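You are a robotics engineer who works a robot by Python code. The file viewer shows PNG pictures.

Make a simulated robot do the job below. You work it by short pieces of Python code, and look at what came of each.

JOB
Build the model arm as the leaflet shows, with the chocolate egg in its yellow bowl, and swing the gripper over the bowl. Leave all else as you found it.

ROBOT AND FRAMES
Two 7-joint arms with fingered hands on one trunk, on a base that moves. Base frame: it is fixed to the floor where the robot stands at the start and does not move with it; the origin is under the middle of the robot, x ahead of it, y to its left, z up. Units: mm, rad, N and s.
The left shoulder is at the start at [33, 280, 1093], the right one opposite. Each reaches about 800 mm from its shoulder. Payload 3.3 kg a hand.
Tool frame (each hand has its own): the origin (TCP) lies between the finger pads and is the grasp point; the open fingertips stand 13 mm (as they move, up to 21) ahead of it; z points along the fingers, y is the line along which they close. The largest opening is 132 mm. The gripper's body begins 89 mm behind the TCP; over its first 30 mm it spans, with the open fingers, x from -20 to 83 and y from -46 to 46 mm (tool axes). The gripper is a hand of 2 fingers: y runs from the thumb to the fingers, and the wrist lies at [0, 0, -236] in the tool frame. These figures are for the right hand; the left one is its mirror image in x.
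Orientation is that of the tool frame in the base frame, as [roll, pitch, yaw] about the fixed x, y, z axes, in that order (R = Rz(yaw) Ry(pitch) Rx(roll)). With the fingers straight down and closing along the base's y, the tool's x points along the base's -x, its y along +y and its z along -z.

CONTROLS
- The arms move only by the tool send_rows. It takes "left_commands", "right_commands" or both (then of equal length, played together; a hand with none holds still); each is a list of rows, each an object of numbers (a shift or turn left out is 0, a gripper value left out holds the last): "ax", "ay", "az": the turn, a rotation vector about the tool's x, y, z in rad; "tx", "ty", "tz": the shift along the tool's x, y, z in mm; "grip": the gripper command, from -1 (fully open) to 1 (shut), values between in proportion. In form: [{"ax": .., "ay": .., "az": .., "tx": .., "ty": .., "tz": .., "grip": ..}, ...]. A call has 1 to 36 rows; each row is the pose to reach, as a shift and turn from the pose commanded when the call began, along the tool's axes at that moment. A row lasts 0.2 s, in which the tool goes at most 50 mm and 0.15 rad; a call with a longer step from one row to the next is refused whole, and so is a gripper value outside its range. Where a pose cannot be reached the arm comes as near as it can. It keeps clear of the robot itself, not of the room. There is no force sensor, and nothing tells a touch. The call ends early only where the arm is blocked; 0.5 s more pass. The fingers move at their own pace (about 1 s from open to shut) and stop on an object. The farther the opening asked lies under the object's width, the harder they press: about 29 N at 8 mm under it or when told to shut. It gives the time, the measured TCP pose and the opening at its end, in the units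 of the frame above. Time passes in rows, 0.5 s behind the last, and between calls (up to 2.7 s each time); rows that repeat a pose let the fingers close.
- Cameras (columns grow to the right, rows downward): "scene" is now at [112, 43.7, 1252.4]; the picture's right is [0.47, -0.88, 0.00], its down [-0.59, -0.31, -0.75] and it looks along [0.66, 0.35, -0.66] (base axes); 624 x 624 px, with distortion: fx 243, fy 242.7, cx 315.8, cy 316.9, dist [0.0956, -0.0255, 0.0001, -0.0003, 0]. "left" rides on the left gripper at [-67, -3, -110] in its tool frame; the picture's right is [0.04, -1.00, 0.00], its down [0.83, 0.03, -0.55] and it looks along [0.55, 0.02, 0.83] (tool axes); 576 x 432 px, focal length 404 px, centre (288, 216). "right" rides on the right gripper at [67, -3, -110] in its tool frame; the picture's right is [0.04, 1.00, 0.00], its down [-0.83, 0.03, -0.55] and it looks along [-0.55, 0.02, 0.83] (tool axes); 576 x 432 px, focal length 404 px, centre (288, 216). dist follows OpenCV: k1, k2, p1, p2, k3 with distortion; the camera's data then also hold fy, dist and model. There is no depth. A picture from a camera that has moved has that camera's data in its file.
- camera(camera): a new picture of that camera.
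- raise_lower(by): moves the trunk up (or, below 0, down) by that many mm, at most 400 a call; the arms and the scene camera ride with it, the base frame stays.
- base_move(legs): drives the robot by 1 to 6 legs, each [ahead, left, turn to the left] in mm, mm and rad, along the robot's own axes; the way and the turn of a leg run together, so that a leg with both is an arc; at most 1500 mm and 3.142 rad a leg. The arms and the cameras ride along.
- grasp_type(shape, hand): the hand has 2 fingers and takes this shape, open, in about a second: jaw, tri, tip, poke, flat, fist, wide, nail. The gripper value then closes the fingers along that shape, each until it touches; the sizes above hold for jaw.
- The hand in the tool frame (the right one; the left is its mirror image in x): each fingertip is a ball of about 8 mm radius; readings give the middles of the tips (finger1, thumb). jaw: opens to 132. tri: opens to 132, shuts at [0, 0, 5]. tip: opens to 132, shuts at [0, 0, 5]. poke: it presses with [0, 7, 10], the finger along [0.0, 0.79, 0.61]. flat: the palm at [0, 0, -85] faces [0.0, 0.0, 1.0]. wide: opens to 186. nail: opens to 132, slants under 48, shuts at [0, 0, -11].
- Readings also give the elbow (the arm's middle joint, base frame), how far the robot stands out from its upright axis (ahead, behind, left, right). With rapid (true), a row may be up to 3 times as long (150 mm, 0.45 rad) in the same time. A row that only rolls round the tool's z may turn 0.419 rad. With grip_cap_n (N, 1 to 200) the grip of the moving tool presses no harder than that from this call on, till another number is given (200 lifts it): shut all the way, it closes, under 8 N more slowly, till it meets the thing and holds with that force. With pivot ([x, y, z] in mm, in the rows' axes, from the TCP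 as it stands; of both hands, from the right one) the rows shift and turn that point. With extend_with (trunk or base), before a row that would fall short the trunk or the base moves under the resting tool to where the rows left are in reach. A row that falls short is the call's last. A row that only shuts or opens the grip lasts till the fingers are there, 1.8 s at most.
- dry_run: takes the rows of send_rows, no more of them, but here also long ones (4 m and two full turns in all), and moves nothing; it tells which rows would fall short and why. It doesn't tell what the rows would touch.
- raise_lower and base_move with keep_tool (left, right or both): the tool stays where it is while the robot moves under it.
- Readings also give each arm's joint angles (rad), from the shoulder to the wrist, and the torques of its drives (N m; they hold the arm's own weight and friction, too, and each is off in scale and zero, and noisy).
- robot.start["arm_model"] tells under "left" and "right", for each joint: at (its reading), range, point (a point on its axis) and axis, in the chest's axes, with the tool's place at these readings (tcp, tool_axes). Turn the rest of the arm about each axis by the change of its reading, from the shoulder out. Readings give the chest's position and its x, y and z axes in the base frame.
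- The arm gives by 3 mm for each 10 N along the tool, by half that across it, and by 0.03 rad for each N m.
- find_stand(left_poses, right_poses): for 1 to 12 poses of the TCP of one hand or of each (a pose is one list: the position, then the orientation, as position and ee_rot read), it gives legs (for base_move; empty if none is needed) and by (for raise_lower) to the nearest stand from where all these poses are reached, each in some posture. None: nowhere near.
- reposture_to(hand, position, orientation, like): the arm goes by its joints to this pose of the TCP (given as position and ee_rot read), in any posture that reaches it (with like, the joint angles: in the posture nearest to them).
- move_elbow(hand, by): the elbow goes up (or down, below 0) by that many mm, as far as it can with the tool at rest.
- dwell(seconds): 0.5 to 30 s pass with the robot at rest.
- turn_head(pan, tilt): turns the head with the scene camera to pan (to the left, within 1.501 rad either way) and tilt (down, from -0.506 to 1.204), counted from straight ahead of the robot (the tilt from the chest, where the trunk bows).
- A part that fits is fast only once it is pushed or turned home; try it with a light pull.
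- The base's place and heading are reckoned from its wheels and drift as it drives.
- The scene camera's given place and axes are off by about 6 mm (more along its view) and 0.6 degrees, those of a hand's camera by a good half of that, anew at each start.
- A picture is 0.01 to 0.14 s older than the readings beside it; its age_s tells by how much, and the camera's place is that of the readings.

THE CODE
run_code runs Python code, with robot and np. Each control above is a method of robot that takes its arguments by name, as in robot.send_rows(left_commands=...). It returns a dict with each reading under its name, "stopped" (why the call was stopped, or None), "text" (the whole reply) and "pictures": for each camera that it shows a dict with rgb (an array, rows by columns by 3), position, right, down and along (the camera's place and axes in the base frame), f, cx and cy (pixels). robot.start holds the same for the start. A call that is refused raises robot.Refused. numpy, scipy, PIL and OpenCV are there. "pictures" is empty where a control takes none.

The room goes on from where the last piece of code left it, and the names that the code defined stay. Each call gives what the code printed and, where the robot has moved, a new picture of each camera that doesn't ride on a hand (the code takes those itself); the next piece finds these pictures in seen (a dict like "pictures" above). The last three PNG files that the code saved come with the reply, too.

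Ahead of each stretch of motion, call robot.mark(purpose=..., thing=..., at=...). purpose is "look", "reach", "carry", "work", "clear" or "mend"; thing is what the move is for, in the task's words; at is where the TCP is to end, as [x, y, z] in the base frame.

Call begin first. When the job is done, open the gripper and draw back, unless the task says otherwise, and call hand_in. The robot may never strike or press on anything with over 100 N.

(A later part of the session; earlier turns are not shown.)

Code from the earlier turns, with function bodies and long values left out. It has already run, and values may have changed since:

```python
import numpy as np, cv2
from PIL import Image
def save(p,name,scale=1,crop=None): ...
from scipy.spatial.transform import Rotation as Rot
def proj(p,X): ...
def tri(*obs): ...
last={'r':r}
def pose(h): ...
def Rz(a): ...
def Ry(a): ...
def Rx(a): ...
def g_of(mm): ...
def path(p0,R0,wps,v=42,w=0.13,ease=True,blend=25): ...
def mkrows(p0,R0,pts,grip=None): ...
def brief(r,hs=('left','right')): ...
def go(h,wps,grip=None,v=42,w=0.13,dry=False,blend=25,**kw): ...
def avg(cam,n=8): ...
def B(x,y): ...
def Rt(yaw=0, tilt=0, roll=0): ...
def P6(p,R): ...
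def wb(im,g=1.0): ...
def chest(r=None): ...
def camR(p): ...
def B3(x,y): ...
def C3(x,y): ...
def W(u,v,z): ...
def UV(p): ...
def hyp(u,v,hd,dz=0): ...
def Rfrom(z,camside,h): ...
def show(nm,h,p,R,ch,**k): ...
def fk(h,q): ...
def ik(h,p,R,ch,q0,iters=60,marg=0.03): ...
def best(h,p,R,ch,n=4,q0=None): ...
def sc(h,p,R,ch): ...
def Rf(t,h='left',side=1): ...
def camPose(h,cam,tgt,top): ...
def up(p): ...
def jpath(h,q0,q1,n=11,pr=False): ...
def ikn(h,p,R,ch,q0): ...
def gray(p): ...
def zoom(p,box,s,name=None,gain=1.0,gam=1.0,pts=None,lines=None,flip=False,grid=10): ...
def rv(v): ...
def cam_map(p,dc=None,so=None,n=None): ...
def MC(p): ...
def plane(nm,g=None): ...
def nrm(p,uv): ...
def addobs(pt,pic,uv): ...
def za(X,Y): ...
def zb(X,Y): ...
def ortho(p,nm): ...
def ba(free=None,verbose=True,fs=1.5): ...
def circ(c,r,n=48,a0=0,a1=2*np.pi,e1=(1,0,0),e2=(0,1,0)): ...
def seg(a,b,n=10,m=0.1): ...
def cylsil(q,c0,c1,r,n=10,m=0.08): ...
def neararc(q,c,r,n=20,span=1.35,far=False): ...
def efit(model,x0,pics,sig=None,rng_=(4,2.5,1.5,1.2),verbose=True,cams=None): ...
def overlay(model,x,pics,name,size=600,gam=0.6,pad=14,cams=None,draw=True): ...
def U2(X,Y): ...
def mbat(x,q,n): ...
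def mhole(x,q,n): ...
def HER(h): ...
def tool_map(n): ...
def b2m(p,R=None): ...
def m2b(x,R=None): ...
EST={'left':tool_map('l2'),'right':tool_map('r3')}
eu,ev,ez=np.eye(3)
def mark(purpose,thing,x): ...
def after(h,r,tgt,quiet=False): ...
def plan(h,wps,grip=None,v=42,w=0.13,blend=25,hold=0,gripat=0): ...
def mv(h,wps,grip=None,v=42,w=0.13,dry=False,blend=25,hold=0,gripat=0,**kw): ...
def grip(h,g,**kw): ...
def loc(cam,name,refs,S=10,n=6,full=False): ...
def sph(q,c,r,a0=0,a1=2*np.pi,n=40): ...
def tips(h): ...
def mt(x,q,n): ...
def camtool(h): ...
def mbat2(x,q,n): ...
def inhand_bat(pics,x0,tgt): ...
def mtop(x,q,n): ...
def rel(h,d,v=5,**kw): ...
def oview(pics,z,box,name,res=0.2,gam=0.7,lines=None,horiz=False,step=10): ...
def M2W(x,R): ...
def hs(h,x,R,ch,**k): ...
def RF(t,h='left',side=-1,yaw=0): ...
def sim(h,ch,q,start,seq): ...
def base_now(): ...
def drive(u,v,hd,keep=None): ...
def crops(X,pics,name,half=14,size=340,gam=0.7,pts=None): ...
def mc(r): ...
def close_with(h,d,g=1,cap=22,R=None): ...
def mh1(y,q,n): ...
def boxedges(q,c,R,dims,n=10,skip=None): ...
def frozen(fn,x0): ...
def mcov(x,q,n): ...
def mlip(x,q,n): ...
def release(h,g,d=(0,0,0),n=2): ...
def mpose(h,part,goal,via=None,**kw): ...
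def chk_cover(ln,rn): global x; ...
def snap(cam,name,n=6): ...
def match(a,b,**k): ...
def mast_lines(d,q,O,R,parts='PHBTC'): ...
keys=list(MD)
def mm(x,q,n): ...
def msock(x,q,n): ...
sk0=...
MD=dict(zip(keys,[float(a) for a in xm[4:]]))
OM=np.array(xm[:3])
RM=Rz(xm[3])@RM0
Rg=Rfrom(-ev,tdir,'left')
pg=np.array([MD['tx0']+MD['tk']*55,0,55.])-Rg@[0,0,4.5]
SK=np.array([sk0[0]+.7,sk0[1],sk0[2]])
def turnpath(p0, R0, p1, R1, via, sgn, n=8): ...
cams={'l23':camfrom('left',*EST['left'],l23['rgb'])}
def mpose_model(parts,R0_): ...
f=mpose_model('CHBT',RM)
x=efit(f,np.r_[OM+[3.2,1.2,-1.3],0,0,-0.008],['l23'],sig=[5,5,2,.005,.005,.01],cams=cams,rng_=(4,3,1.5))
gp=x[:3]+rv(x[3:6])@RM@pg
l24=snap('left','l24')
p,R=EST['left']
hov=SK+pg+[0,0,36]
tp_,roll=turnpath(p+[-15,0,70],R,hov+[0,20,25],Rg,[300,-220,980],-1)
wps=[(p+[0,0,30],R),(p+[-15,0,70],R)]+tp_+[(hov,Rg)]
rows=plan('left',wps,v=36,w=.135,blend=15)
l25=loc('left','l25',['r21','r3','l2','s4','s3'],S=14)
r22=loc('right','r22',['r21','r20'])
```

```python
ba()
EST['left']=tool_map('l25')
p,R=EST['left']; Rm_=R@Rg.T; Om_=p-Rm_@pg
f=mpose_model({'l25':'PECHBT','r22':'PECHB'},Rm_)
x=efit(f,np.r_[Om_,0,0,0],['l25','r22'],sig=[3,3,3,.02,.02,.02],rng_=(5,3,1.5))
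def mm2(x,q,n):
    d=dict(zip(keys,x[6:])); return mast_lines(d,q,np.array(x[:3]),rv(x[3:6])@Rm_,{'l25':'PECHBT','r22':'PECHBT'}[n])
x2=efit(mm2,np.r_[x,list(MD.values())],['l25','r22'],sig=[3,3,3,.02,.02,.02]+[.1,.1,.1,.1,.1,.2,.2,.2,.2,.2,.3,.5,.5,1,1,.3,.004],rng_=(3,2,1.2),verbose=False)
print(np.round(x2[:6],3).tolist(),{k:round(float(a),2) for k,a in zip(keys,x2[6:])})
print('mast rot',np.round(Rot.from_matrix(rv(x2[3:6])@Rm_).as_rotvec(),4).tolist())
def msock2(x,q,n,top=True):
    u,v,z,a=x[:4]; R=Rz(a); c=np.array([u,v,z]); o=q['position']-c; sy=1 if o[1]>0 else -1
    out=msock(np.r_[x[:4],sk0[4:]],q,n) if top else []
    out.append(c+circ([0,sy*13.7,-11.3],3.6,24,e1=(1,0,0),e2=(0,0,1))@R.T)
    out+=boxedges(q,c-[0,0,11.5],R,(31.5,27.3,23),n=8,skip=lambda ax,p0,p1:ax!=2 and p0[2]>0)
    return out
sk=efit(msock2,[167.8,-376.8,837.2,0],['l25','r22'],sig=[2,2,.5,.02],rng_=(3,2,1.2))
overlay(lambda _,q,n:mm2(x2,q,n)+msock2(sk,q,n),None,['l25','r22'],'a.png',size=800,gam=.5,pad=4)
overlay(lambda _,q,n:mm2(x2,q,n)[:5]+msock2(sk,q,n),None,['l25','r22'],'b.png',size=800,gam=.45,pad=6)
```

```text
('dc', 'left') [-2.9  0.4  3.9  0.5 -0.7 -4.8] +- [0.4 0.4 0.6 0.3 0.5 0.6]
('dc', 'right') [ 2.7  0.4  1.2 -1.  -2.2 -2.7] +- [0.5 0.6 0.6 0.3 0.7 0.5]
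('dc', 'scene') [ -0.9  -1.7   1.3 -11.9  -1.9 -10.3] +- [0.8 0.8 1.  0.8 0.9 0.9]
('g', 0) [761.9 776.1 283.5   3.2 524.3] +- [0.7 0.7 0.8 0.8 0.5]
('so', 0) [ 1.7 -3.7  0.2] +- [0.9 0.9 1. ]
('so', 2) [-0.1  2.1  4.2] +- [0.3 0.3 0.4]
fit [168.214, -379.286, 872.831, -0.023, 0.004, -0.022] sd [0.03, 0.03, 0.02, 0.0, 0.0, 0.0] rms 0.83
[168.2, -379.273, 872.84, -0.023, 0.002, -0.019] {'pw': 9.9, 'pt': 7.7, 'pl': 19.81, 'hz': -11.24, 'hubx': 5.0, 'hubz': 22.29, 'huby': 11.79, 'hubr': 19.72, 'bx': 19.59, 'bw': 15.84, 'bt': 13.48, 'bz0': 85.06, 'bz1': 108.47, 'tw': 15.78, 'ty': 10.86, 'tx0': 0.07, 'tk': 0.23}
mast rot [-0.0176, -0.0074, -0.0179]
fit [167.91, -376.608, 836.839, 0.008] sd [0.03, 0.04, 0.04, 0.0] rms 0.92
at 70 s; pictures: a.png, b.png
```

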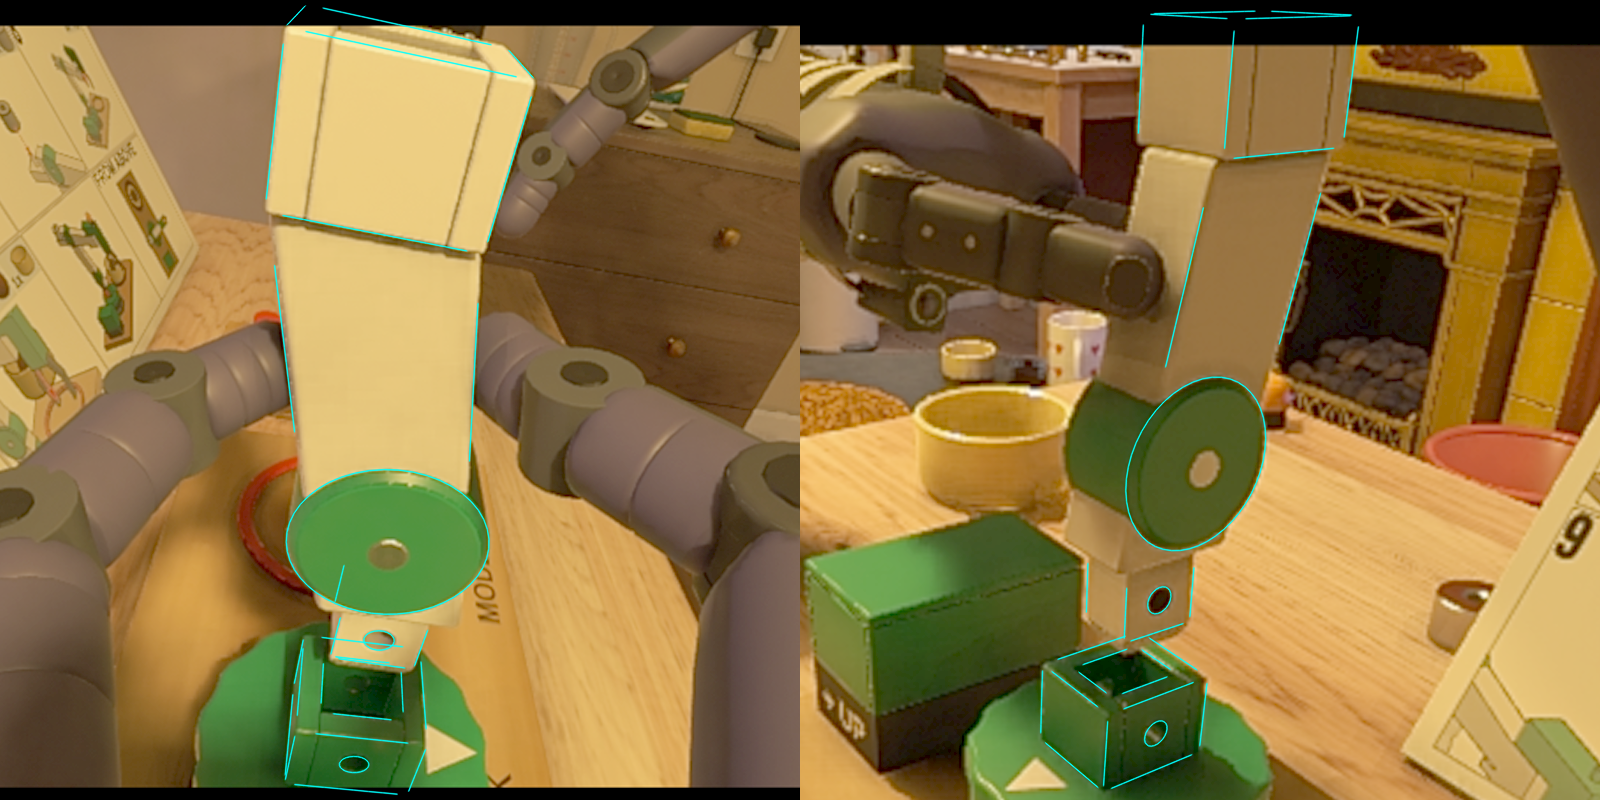

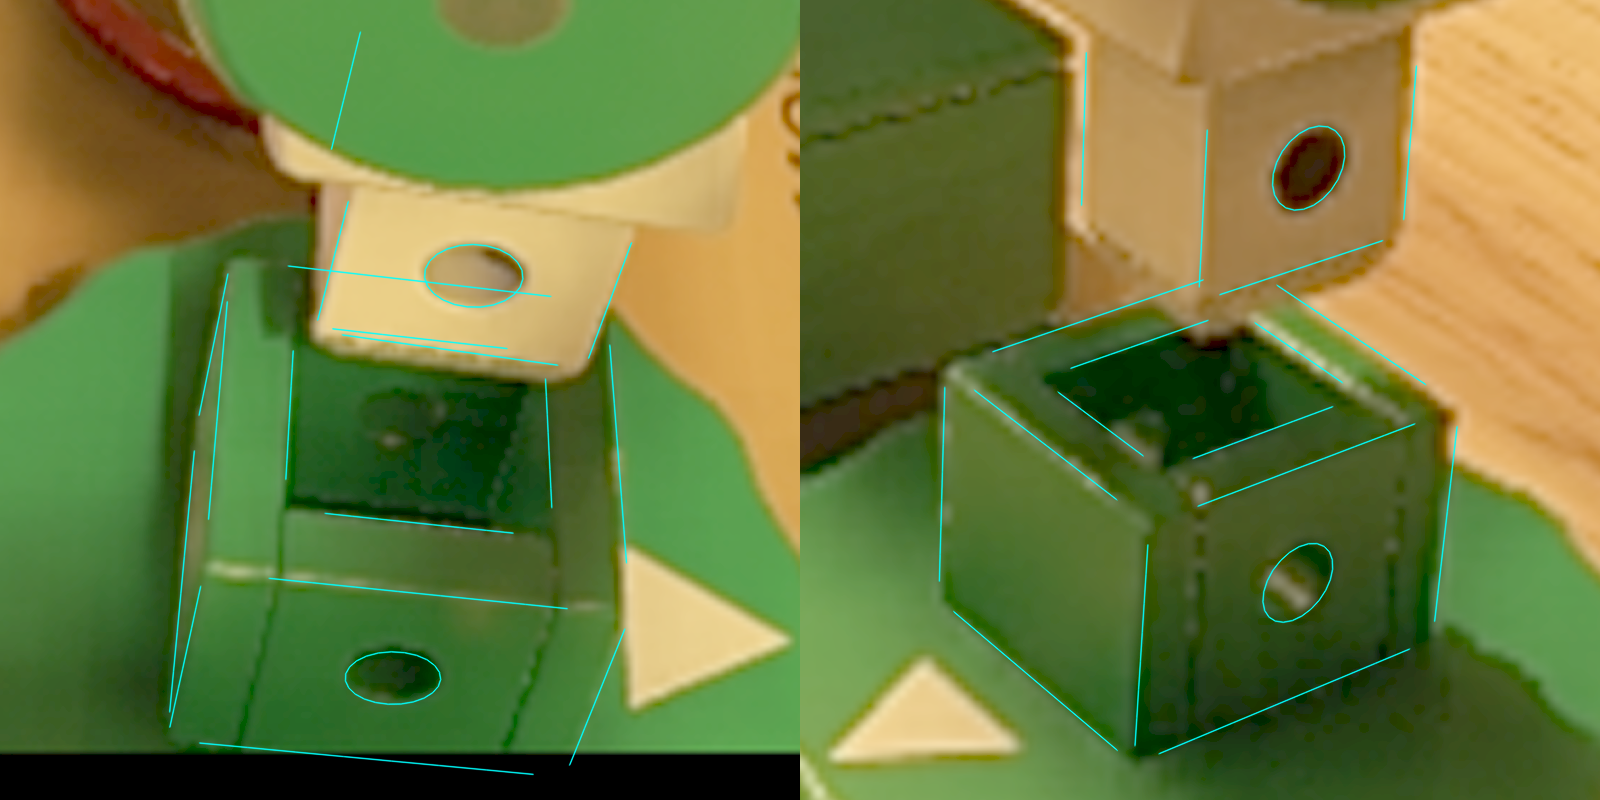

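```python
MD=dict(zip(keys,[float(a) for a in x2[6:]]))
Om_,Rm_=x2[:3].copy(),rv(x2[3:6])@Rm_
p,R=EST['left']; inh=(R.T@(Om_-p),R.T@Rm_)
GS=Rz(0.004); mark('carry','mast (upper arm)',p+[0,2,-10])
mpose('left',(Om_,Rm_),(sk[:3]+[0,0,25.5],GS),v=4)
def chk_mast(ln,rn,parts={'l':'PECHBT','r':'PECHB'},top=True):
    global Om_,Rm_,sk
    loc('left',ln,['l25','s4','s3']); loc('right',rn,['r22','r21'])
    p,R=EST['left']; R0_=R@inh[1]
    f=mpose_model({ln:parts['l'],rn:parts['r']},R0_)
    x=efit(f,np.r_[p+R@inh[0],0,0,0],[ln,rn],sig=[3,3,3,.02,.02,.02],rng_=(4,2,1.2),verbose=False)
    Om_,Rm_=x[:3].copy(),rv(x[3:6])@R0_
    sk=efit(lambda y,q,n:msock2(y,q,n,False),sk,[ln,rn],sig=[1,1,.3,.004],rng_=(2,1.2),verbose=False)
    print('socket',np.round(sk,3).tolist(),'root - socket',np.round(Om_-sk[:3],2).tolist(),'tip - socket',np.round(Om_+Rm_@[0,0,-22]-sk[:3],2).tolist(),'rot',np.round(Rot.from_matrix(Rm_).as_rotvec(),4).tolist(),'slip',R.T@(Om_-p)-inh[0])
    overlay(lambda _,q,n:mast_lines(MD,q,Om_,Rm_,'H')+msock2(sk,q,n,False),None,[ln,rn],'b.png',size=750,gam=.5,pad=6)
chk_mast('l26','r23')
```

```text
left t 70.8 stop None at [ 182.3 -370.2  917.5] err [ 1.6  1.7 -1.1] [-4.0, 8.0, 2.0] open 25.1 tips [[-0.2, 20.7, 4.2], [-0.3, -20.0, 3.6]] 
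   q [1.063, 1.218, -1.595, 2.114, 0.173, 0.41, 2.868] tq [8.3, 2.98, 5.73, 2.1, 1.61, 0.55, -0.03] elb [  65.9   91.5 1022.1]
l26 he [ -68.3   -3.8 -109.7] [0.0014, -0.001, -0.0001]
('n', 'l26') [-0.8  0.  -1.3  1.8  0.1  1.5] +- [0.1 0.1 0.1 0.1 0.2 0.1]
l26-l25T 32/35; l26-l25P 10/14; l26-l25L 129/137; l26-s4T 6/6; l26-s4L 81/81; l26-s3T 34/35; l26-s3L 129/129
tool [ 181.1 -370.4  917.5] vs est [ 0.4  1.4 -1.1] [-3.2  7.   1.6]
r23 he [  66.1   -1.3 -110.4] [-0.0029, -0.0011, -0.0004]
('n', 'r23') [ 0.4 -0.6  0.1 -0.1 -1.2 -0.5] +- [0.  0.  0.  0.1 0.1 0.1]
r23-r22T 220/222; r23-r22P 63/64; r23-r22L 20/20; r23-r21T 141/148; r23-r21P 37/37; r23-r21L 9/10
tool [  66.  -486.5  920.8] vs est [-0. -0.  0.] [-0.2  0.1 -0. ]
socket [167.889, -376.71, 837.277, 0.007] root - socket [0.07, 1.38, 24.19] tip - socket [-0.08, 1.3, 2.19] rot [-0.0034, 0.007, 0.0076] slip [-0.1 -0.  -0.1]
at 71 s; pictures: scene, b.png
```

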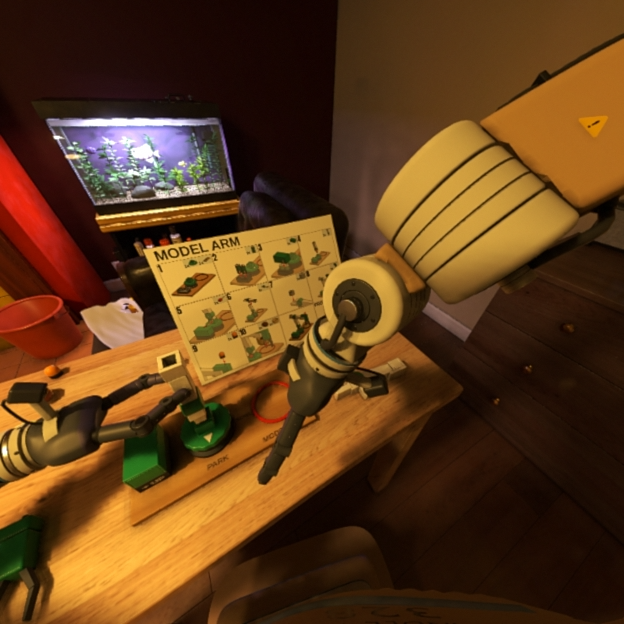

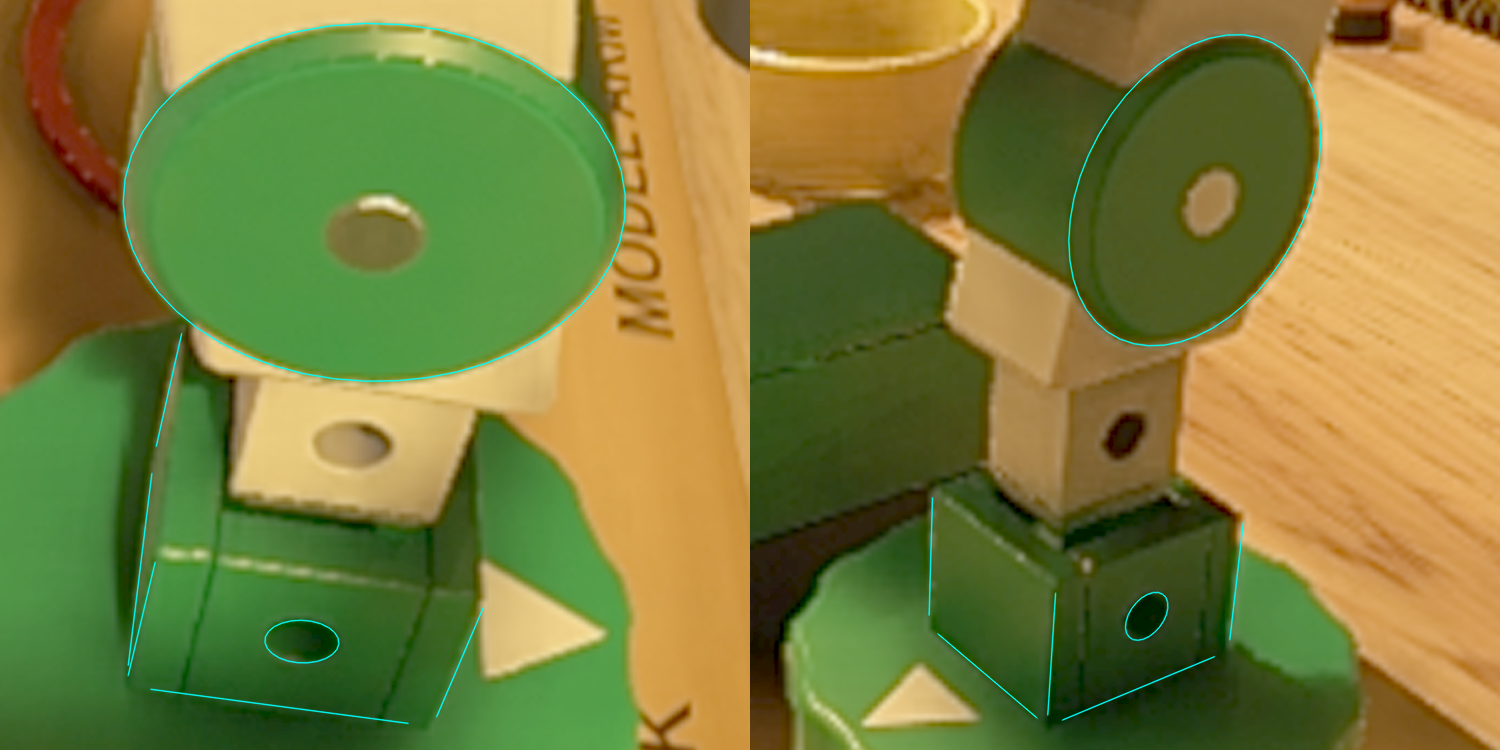

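```python
p,R=EST['left']; mark('work','mast (upper arm)',p+[0,-1.3,-24])
mv('left',[(p+[0,-1.3,-1.5],R),(p+[0,-1.3,-11],R)],v=3.5,blend=0)
chk_mast('l27','r24',parts={'l':'HBT','r':'HB'})
```

```text
left t 72.3 stop None at [ 183.3 -373.   907.5] err [ 2.2 -1.3  1. ] [-1.0, 1.0, 0.0] open 25.1 tips [[-0.2, 20.7, 4.2], [-0.3, -20.0, 3.6]] 
   q [1.04, 1.197, -1.602, 2.089, 0.183, 0.417, 2.847] tq [7.98, 3.81, 5.72, 2.72, 1.63, 0.49, -0.07] elb [  70.1   90.9 1016.5]
l27 he [ -67.    -3.9 -111. ] [0.0031, 0.0009, -0.0008]
('n', 'l27') [-1.4 -0.7 -0.1  0.2 -1.3  2.5] +- [0.1 0.1 0.1 0.1 0.2 0.2]
l27-l25T 26/28; l27-l25P 5/13; l27-l25L 121/127; l27-s4T 8/8; l27-s4L 76/76; l27-s3T 25/25; l27-s3L 122/122
tool [ 181.  -372.6  907.5] vs est [-0.1 -0.9  1. ] [-0.1 -0.6 -0.8]
r24 he [  66.1   -1.2 -110.4] [-0.0029, -0.0011, -0.0004]
('n', 'r24') [ 0.4 -0.6  0.  -0.1 -1.2 -0.5] +- [0.  0.  0.  0.1 0.1 0.1]
r24-r22T 215/217; r24-r22P 61/62; r24-r22L 20/20; r24-r21T 141/150; r24-r21P 39/39; r24-r21L 9/10
tool [  66.  -486.5  920.8] vs est [ 0. -0. -0.] [-0.1 -0.  -0. ]
socket [167.937, -376.675, 837.428, 0.007] root - socket [-0.04, -0.17, 13.93] tip - socket [-0.15, -0.0, -8.07] rot [0.0075, 0.0054, 0.0004] slip [ 0.   0.  -0.7]
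at 72 s; pictures: scene, b.png
```

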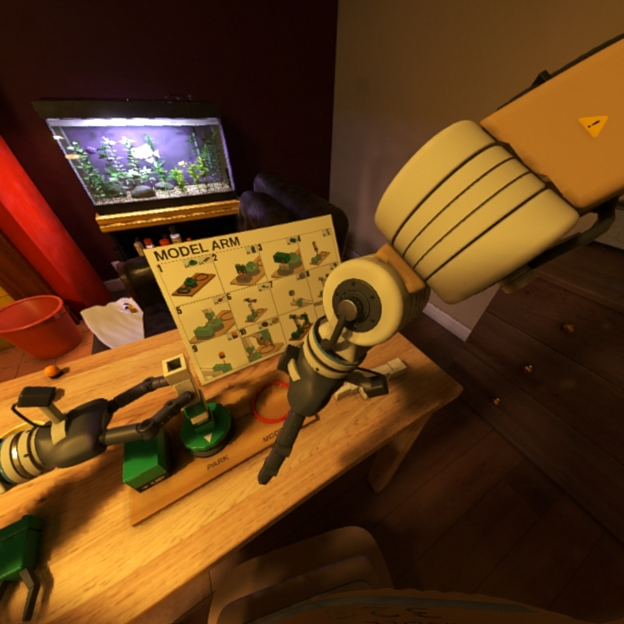

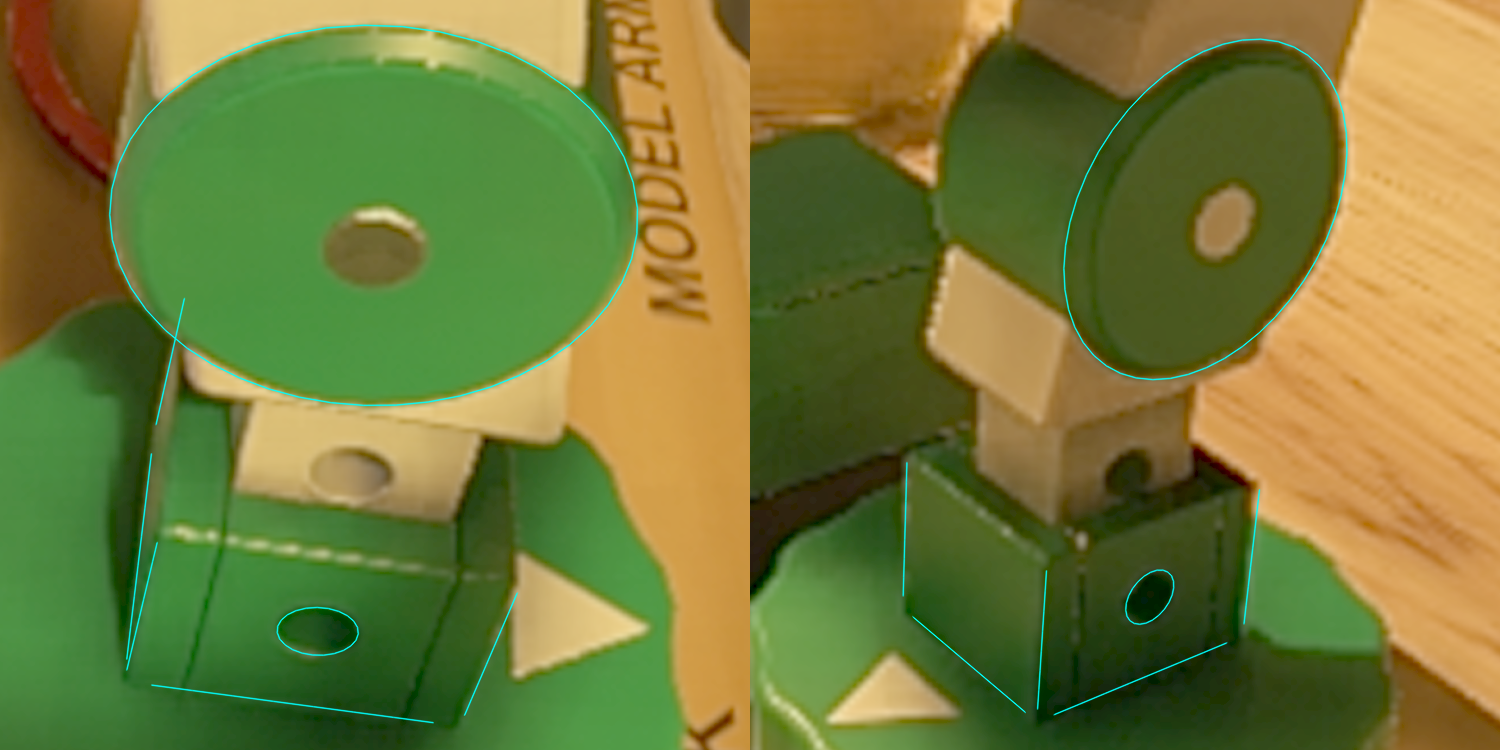

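```python
rel('left',[0,0.2,-16.5],v=4.5)
chk_mast('l28','r25',parts={'l':'HBT','r':'HB'})
```

```text
left t 73.6 stop None at [ 182.6 -372.1  893.5] err [1.6 0.3 2.5] [-7.0, -3.0, -3.0] open 25.2 tips [[0.0, 20.7, 4.7], [-0.6, -20.3, 4.1]] 
   q [1.007, 1.173, -1.611, 2.044, 0.204, 0.449, 2.819] tq [6.57, 4.13, 3.97, 0.37, 0.44, -0.39, -0.04] elb [  70.9   84.2 1010.8]
l28 he [ -65.7   -3.6 -110.5] [-0.0024, -0.0018, -0.0018]
('n', 'l28') [-0.3 -0.2  1.1  2.2  0.9 -1. ] +- [0.1 0.1 0.1 0.1 0.2 0.2]
l28-l25T 21/22; l28-l25P 3/12; l28-l25L 104/110; l28-s4T 7/7; l28-s4L 73/74; l28-s3T 30/30; l28-s3L 116/116
tool [ 181.5 -371.8  893.4] vs est [0.5 0.6 2.3] [-5.2 -1.7 -2.1]
r25 he [  66.4   -2.7 -111.8] [0.0016, 0.0034, -0.0014]
('n', 'r25') [-0.1  0.7 -1.   2.2  1.2 -0.3] +- [0.  0.  0.1 0.1 0.1 0.1]
r25-r22T 184/192; r25-r22P 61/62; r25-r22L 20/20; r25-r21T 122/131; r25-r21P 38/39; r25-r21L 9/10
tool [  65.7 -486.4  921. ] vs est [-0.3  0.1  0.3] [-0.1 -0.2 -0.4]
socket [167.804, -376.826, 837.498, 0.003] root - socket [0.14, 0.28, 0.12] tip - socket [0.11, 0.33, -21.88] rot [0.0025, 0.0013, 0.0116] slip [-0.3 -0.6 -0.5]
at 74 s; pictures: scene, b.png
```

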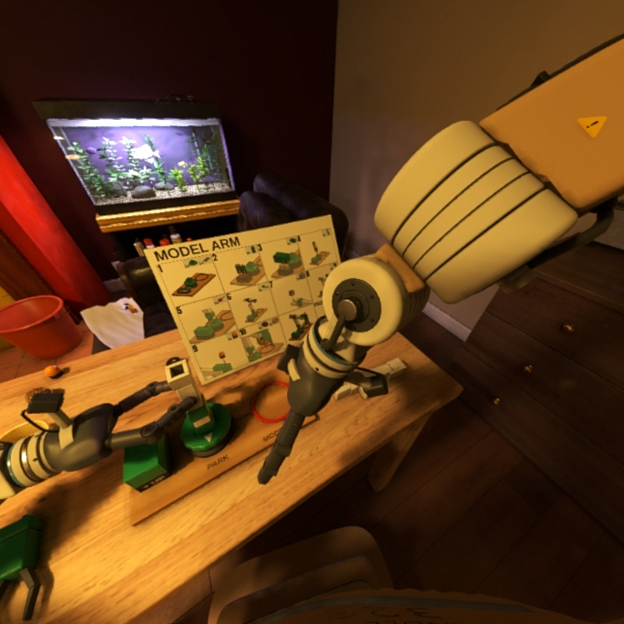

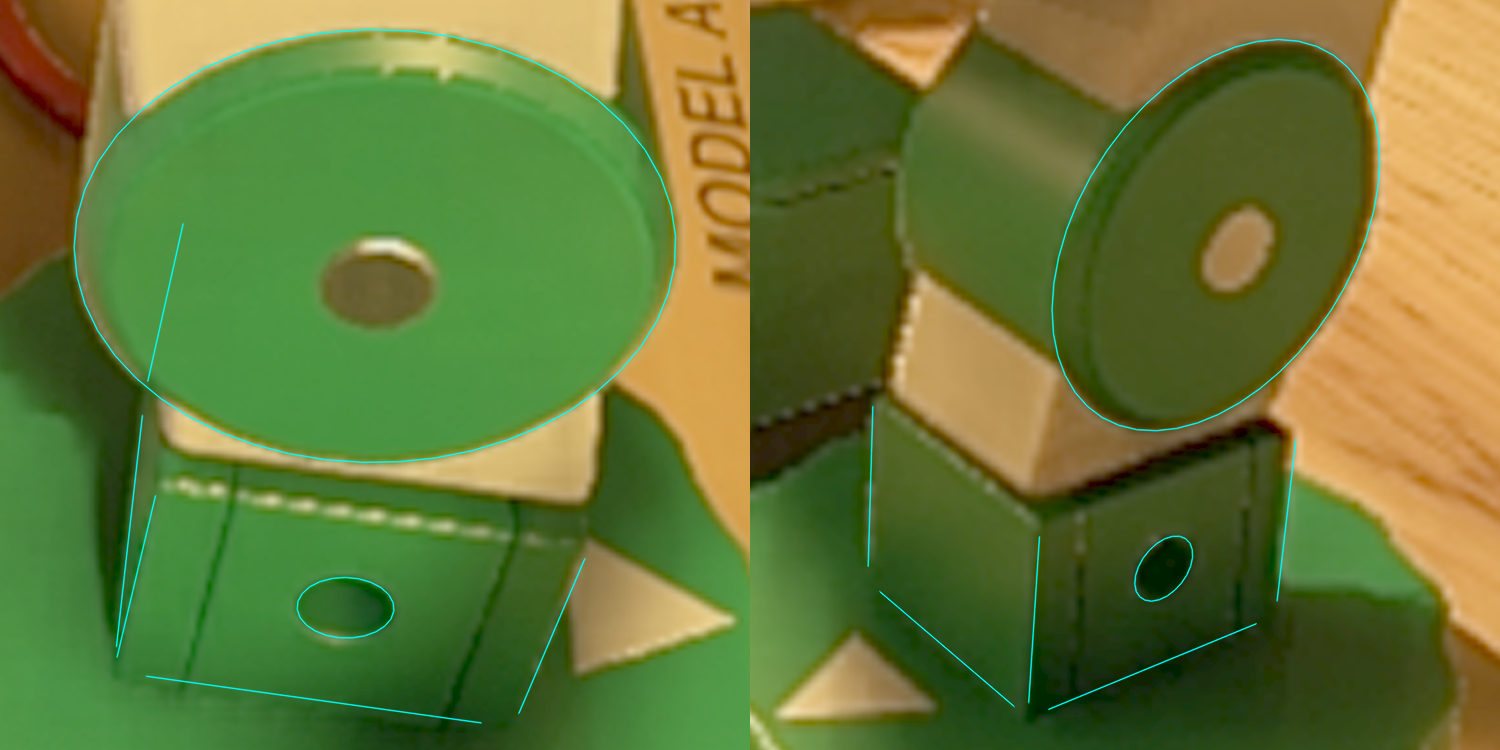

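```python
rel('left',[0,0,-4],v=3)
chk_mast('l29','r26',parts={'l':'HBT','r':'HB'})
rel('left',[0,0,8.8],v=5)
chk_mast('l30','r27',parts={'l':'HBT','r':'HB'})
```

```text
left t 74.3 stop None at [ 182.7 -372.1  893. ] err [ 1.2 -0.3  3.6] [-8.0, -5.0, -3.0] open 25.2 tips [[0.0, 20.7, 4.7], [0.5, -21.9, 5.1]] 
   q [1.0, 1.169, -1.609, 2.035, 0.213, 0.457, 2.813] tq [3.24, 3.94, 0.04, -0.67, -2.12, -1.31, -0.09] elb [  72.2   84.  1008.6]
l29 he [ -66.9   -2.8 -111.4] [-0.0033, -0.0017, -0.0007]
('n', 'l29') [-1.4 -1.1  0.2  1.9  0.6 -1.8] +- [0.1 0.1 0.1 0.1 0.2 0.2]
l29-l25T 22/24; l29-l25P 3/11; l29-l25L 113/118; l29-s4T 8/8; l29-s4L 73/73; l29-s3T 34/35; l29-s3L 118/118
tool [ 181.6 -371.7  892.9] vs est [0.1 0.1 3.5] [-6.3 -4.2 -1.4]
r26 he [  66.4   -2.8 -111.7] [0.0015, 0.0033, -0.0012]
('n', 'r26') [-0.1  0.7 -1.   2.1  1.2 -0.3] +- [0.  0.  0.  0.1 0.1 0.1]
r26-r22T 194/195; r26-r22P 59/60; r26-r22L 20/20; r26-r21T 125/133; r26-r21P 36/38; r26-r21L 9/10
tool [  65.7 -486.5  921. ] vs est [-0.  -0.1 -0. ] [ 0.3  0.1 -0.1]
socket [167.764, -376.906, 837.496, 0.003] root - socket [0.14, 0.31, 0.12] tip - socket [0.11, 0.35, -21.88] rot [0.0018, 0.0015, 0.0156] slip [-0.6 -1.1 -0.7]
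left t 75.1 stop None at [ 182.5 -372.1  894. ] err [ 0.9 -0.4 -7.7] [12.0, 6.0, 3.0] open 25.2 tips [[0.0, 20.7, 4.7], [0.0, -20.4, 4.2]] 
   q [1.009, 1.18, -1.604, 2.056, 0.194, 0.436, 2.822] tq [10.12, 3.52, 7.31, 3.72, 2.33, 0.9, 0.06] elb [  71.1   87.4 1009.6]
l30 he [ -66.9   -3.1 -111.7] [0.0009, 0.001, -0.0003]
('n', 'l30') [-1.  -1.3 -0.1 -0.4  1.3  1.7] +- [0.1 0.1 0.1 0.1 0.2 0.2]
l30-l25T 23/25; l30-l25P 4/12; l30-l25L 102/107; l30-s4T 7/7; l30-s4L 74/74; l30-s3T 28/28; l30-s3L 117/117
tool [ 181.4 -371.7  893.8] vs est [-0.3  0.  -7.9] [13.5  6.9  3.2]
r27 he [  65.4   -0.6 -109.9] [0.0023, 0.0014, 0.0006]
('n', 'r27') [-0.5 -0.7 -1.2  2.1 -0.3 -0.6] +- [0.  0.  0.1 0.1 0.1 0.1]
r27-r22T 179/199; r27-r22P 61/62; r27-r22L 20/20; r27-r21T 121/135; r27-r21P 36/37; r27-r21L 9/10
tool [  66.3 -486.4  920.6] vs est [ 0.7  0.1 -0.4] [0.2 0.7 0.5]
socket [167.725, -376.855, 837.397, 0.004] root - socket [0.15, 0.36, 0.25] tip - socket [0.13, 0.43, -21.75] rot [0.0029, 0.0007, 0.0182] slip [ 0.1 -0.3 -0.1]
at 75 s; pictures: scene, b.png
```

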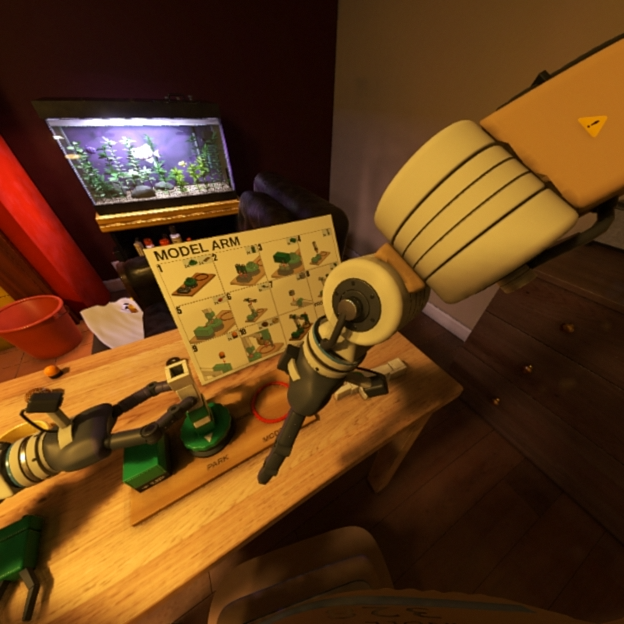

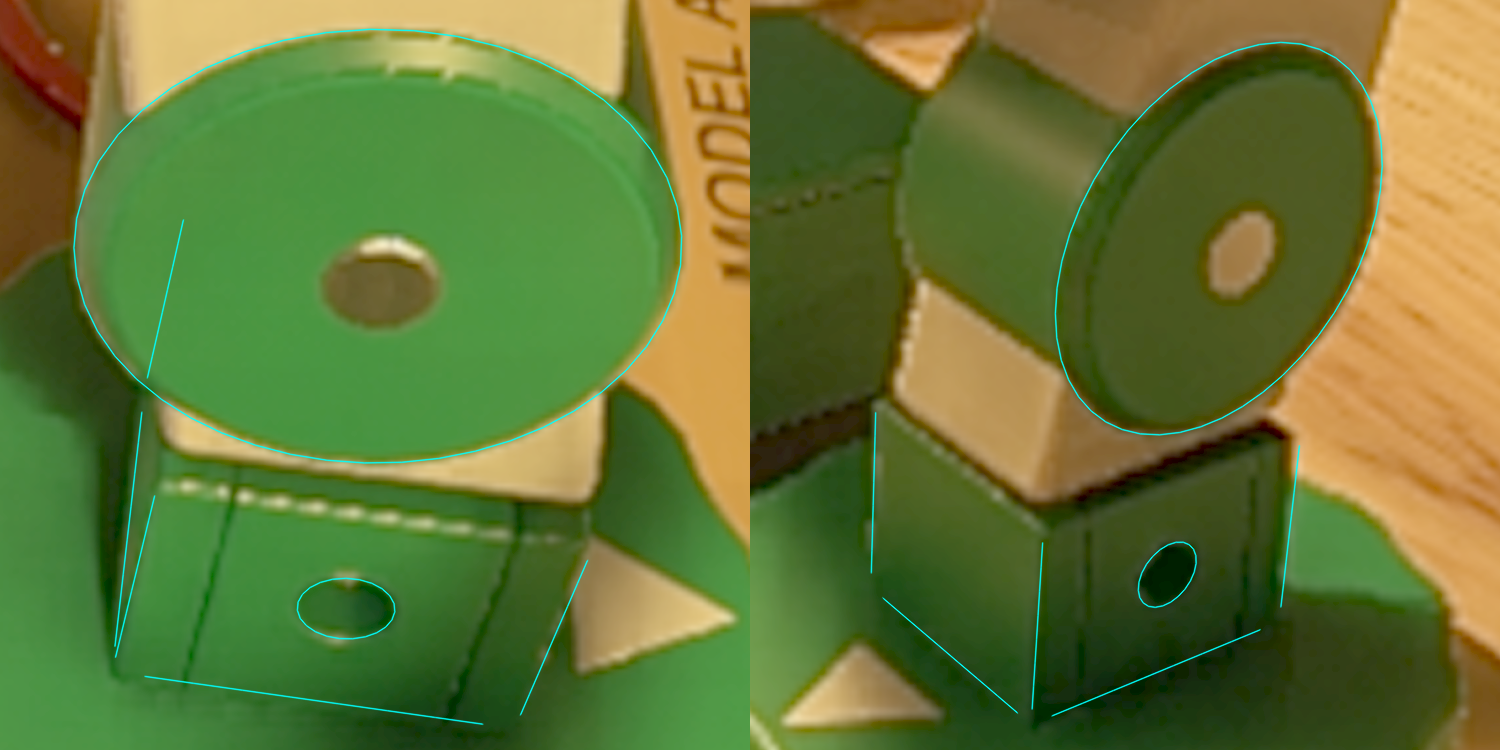

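```python
mark('clear','mast (upper arm)',EST['left'][0]+[0,60,0])
release('left',g_of(60),(0,0,-2))
oview(['s3'],787,(60,160,-820,-610),'a.png',res=0.16)
oview(['l3','l2'],790,(40,190,-170,-50),'b.png',res=0.18,horiz=True)
ims=[]
for n in ('l2','s3','s2','l26'):
    q=MC(n); c=proj(q,[212,-620,790]); h=40 if n[0]=='l' else 22
    ims.append(cv2.resize(zoom(q,(c[0]-h,c[1]-h,c[0]+h,c[1]+h),8,flip=bool(q['down'][2]>0),gam=.7),(480,480)))
Image.fromarray(np.hstack(ims[:3])).save('c.png')
```

```text
left t 76.7 stop None at [ 181.3 -372.5  892.7] err [-0.1 -0.8 -1.1] [-3.0, -1.0, 0.0] open 60.3 tips [[-0.3, 38.1, 5.1], [-0.1, -37.2, 5.4]] 
   q [1.002, 1.178, -1.604, 2.054, 0.197, 0.436, 2.817] tq [8.45, 4.03, 5.48, 2.52, 1.26, 0.47, 0.04] elb [  72.6   87.7 1009.9]
at 77 s; pictures: scene, a.png, b.png, c.png
```

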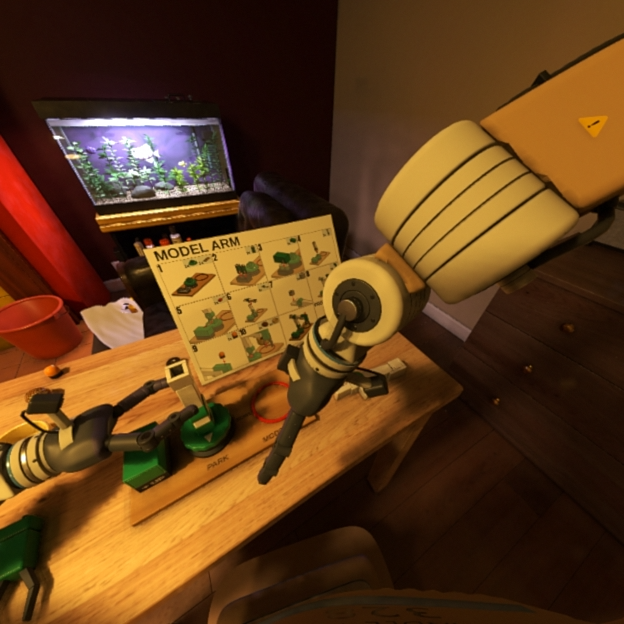

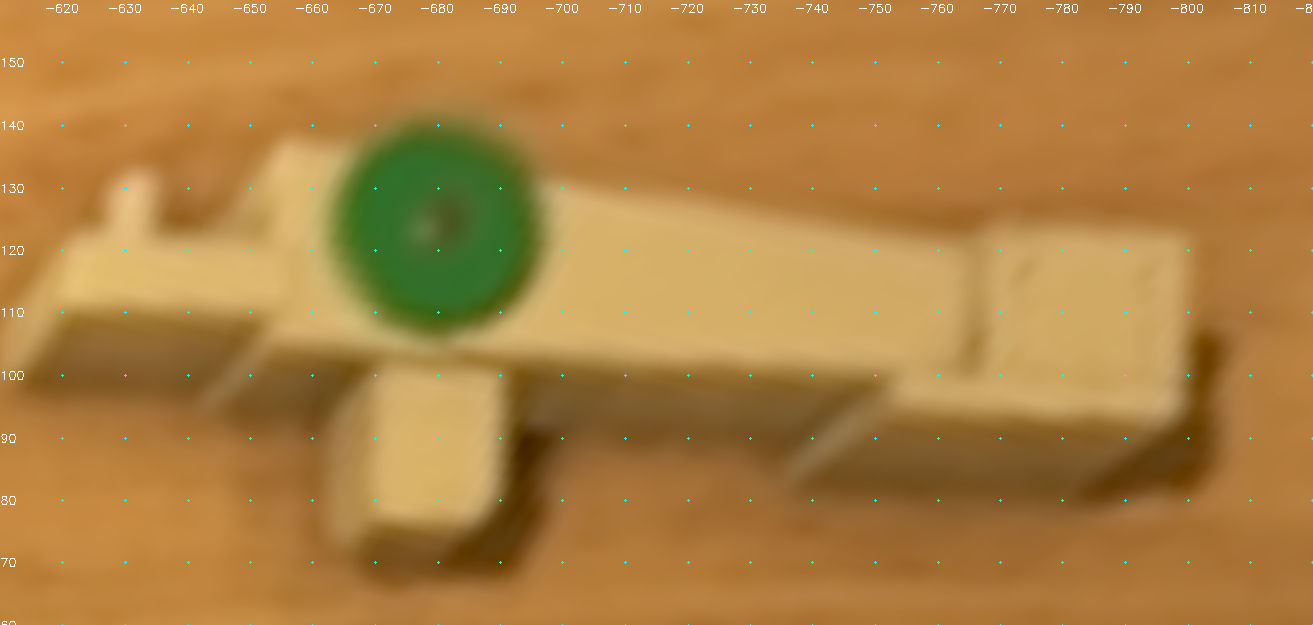

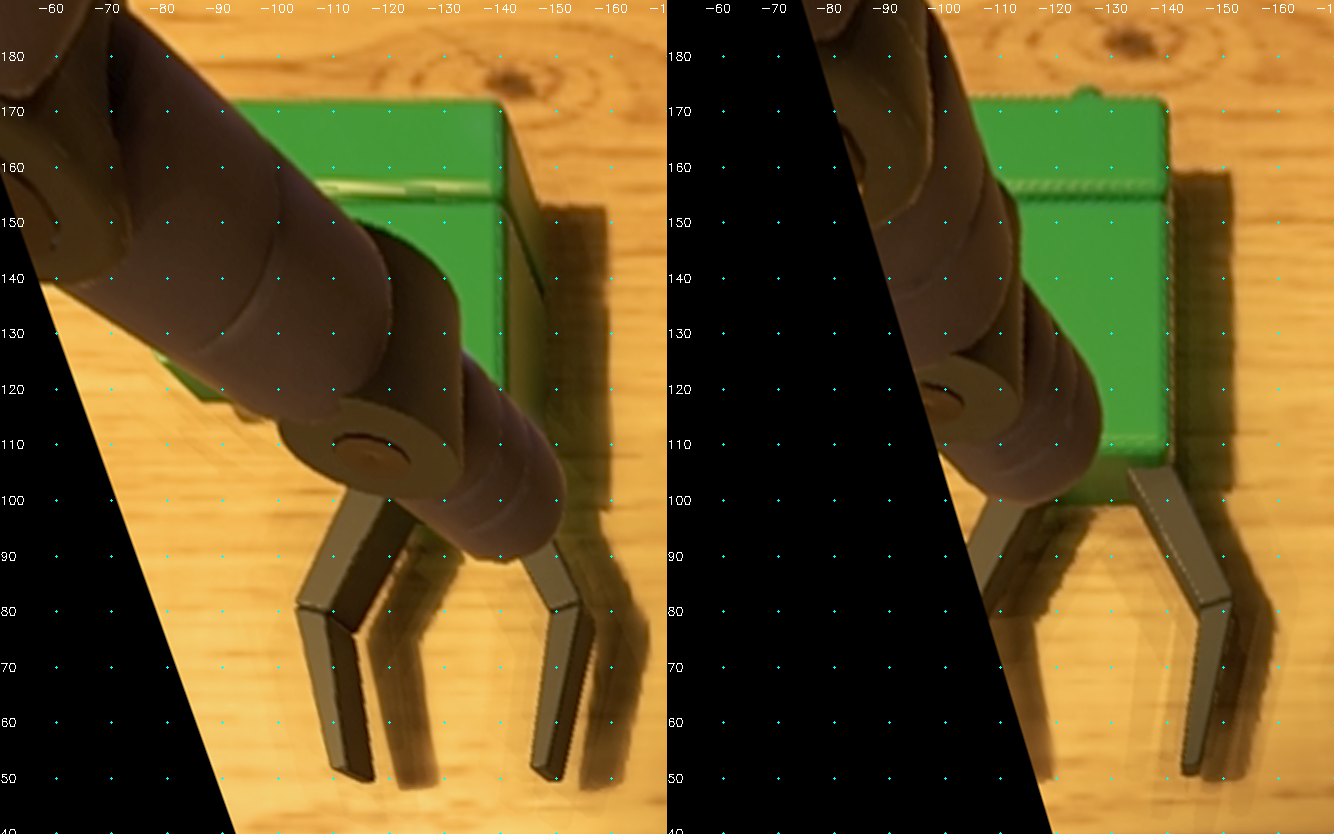

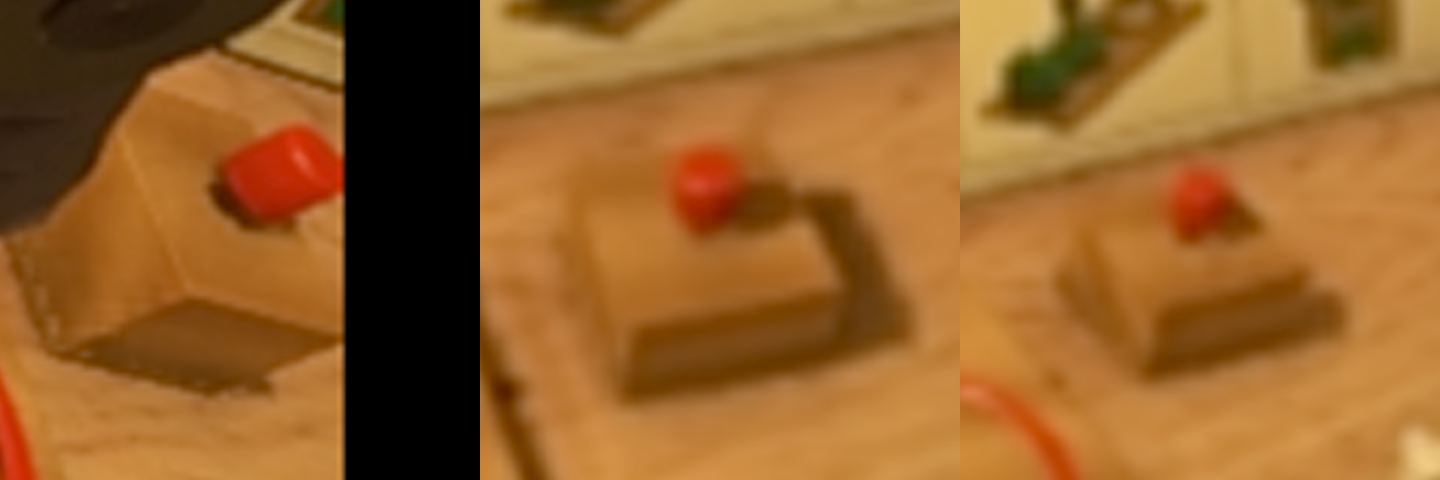

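```python
def mhead(x,q,n):
    u,v,zt,r,zb=x; return [neararc(q,[u,v,zt],r,16,span=1.3,far=True)]+cylsil(q,[u,v,zb],[u,v,zt],r,n=6,m=.2)+[neararc(q,[u,v,zb],r,16,span=1.2)]
def cr(n,X,Y,c0=[212,-620,790]):
    q=MC(n); c=proj(q,c0); h=40 if n[0]=='l' else 22; x0,y0,x1,y1=[int(a) for a in (c[0]-h,c[1]-h,c[0]+h,c[1]+h)]; s=480/(x1-x0)
    return (q,x1-X/s,y1-Y/s) if q['down'][2]>0 else (q,x0+X/s,y0+Y/s)
X,e=tri(cr('l2',282,173),cr('s3',707-480,187),cr('s2',1201-960,201)); print(X,e)
ph=efit(mhead,[X[0],X[1],X[2]+7,7.5,X[2]-7],['l2','s3','s2'],sig=[3,3,3,1,3],rng_=(2,1.2))
overlay(mhead,ph,['l2','s3','l26'],'a.png',size=450)
print(tri(cr('l2',188,298),cr('s3',628-480,332),cr('s2',1152-960,312)))
a70=np.radians(70)
def Rpick(psi,h='left'): return Rfrom(Rz(psi)@np.array([np.sin(a70),0,-np.cos(a70)]),ez,h)
def Rpin(phi,h='left'): return Ry(-phi)@Rfrom(np.array([0,-np.cos(a70),-np.sin(a70)]),ev,h)
ch=(np.array([0,0,0.]),None)
b=base_now(); chA=hyp(b[0],b[1],b[2]); print(b)
q=np.array(last['r']['left_joint angles']); R0=EST['left'][1]
for psi in (-0.6,-0.9):
  print('psi',psi)
  sim('left',chA,q,EST['left'],[('back',(170,-300,900),R0),('front',(70,-380,900),Rpick(-1.2)),('pre',(160,-570,850),Rpick(psi)),('pick',(X[0],X[1],X[2]),Rpick(psi)),('up',(X[0],X[1],X[2]+50),Rpick(psi)),
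     ('mid',(70,-400,900),Rfrom([.3,-.8,-.6],[0,0,1],'left'))])
show2=lambda nm,x,R,ch=chA,h='left':print(nm,hs(h,x,R,ch))
show2('pinins',(168,-335,830),Rpin(0))
def Rfp(t,side=-1,h='left'): return Rfrom(-ez*np.cos(t)+ev*np.sin(t),ev*side,h)
RF2=np.stack([ez,eu,ev],1)  # maps u->z, v->u, z->v
for t in (-0.5,-0.7):
    show2('fore pick',(116,-726,779),Rfp(t)); show2('fore ins',(140,-377,975),RF2@Rfp(t))
```

```text
[ 218.7 -617.4  803.2] [0.2, 0.3, 0.5]
fit [217.755, -616.518, 810.153, 7.274, 794.732] sd [0.3, 0.56, 0.34, 0.13, 0.37] rms 0.43
(array([ 192.6, -589.4,  791.3]), [0.7, 0.6, 1.0])
[-215.5 -392.5   -0.3]
psi -0.6
  back     e 0 m 0.17 [0.96, 1.41, -1.62, 2.07, 0.24, 0.65, 2.83] [28.0, 121.0, 1044.0]
  front    e 210 m 0.02 [0.56, 1.4, -1.48, 2.49, 0.33, -0.57, 2.18] [11.0, 125.0, 1024.0]
  pre      e 174 m 0.02 [-0.0, -0.38, -1.09, 1.91, 1.05, -0.57, 0.85] [-146.0, -260.0, 831.0]
  pick     e 0 m 0.02 [0.22, -0.38, -0.95, 1.5, 0.8, -0.53, 1.25] [-87.0, -275.0, 836.0]
  up       e 0 m 0.02 [0.34, -0.38, -1.06, 1.6, 1.0, -0.71, 1.18] [-60.0, -284.0, 844.0]
  mid      e 138 m 0.02 [-0.23, -0.38, -0.45, 2.49, 0.32, -1.99, 0.57] [-188.0, -235.0, 830.0]
psi -0.9
  back     e 0 m 0.17 [0.96, 1.41, -1.62, 2.07, 0.24, 0.65, 2.83] [28.0, 121.0, 1044.0]
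  front    e 210 m 0.02 [0.56, 1.4, -1.48, 2.49, 0.33, -0.57, 2.18] [11.0, 125.0, 1024.0]
  pre      e 166 m 0.27 [0.07, -0.13, -0.91, 2.07, 0.5, -0.9, 1.2] [-102.0, -199.0, 806.0]
  pick     e 0 m 0.22 [0.24, -0.18, -0.77, 1.68, 0.21, -0.7, 1.48] [-59.0, -223.0, 817.0]
  up       e 0 m 0.18 [0.29, -0.22, -0.78, 1.79, 0.27, -0.87, 1.43] [-49.0, -236.0, 823.0]
  mid      e 285 m 0.02 [2.51, 0.55, -2.55, 2.49, 0.07, -1.02, 2.98] [118.0, -36.0, 1254.0]
pinins (0, 0.31, [1.99, 0.71, -1.93, 2.2, -0.97, 0.07, 0.21], [160.0, -34.0, 1164.0])
fore pick (130, 0.03, [1.65, -0.37, -1.94, 0.75, -0.8, 0.21, -2.95], [111.0, -332.0, 1086.0])
fore ins (0, 0.67, [0.96, 0.98, -0.95, 1.85, -0.62, 0.93, 0.99], [104.0, 43.0, 991.0])
fore pick (0, 0.03, [1.27, -0.37, -1.33, 0.9, -0.89, -0.34, 2.77], [97.0, -329.0, 1006.0])
fore ins (0, 0.81, [1.3, 0.89, -1.38, 1.64, -0.53, 1.2, 0.95], [141.0, 12.0, 1030.0])
at 77 s; pictures: a.png
```

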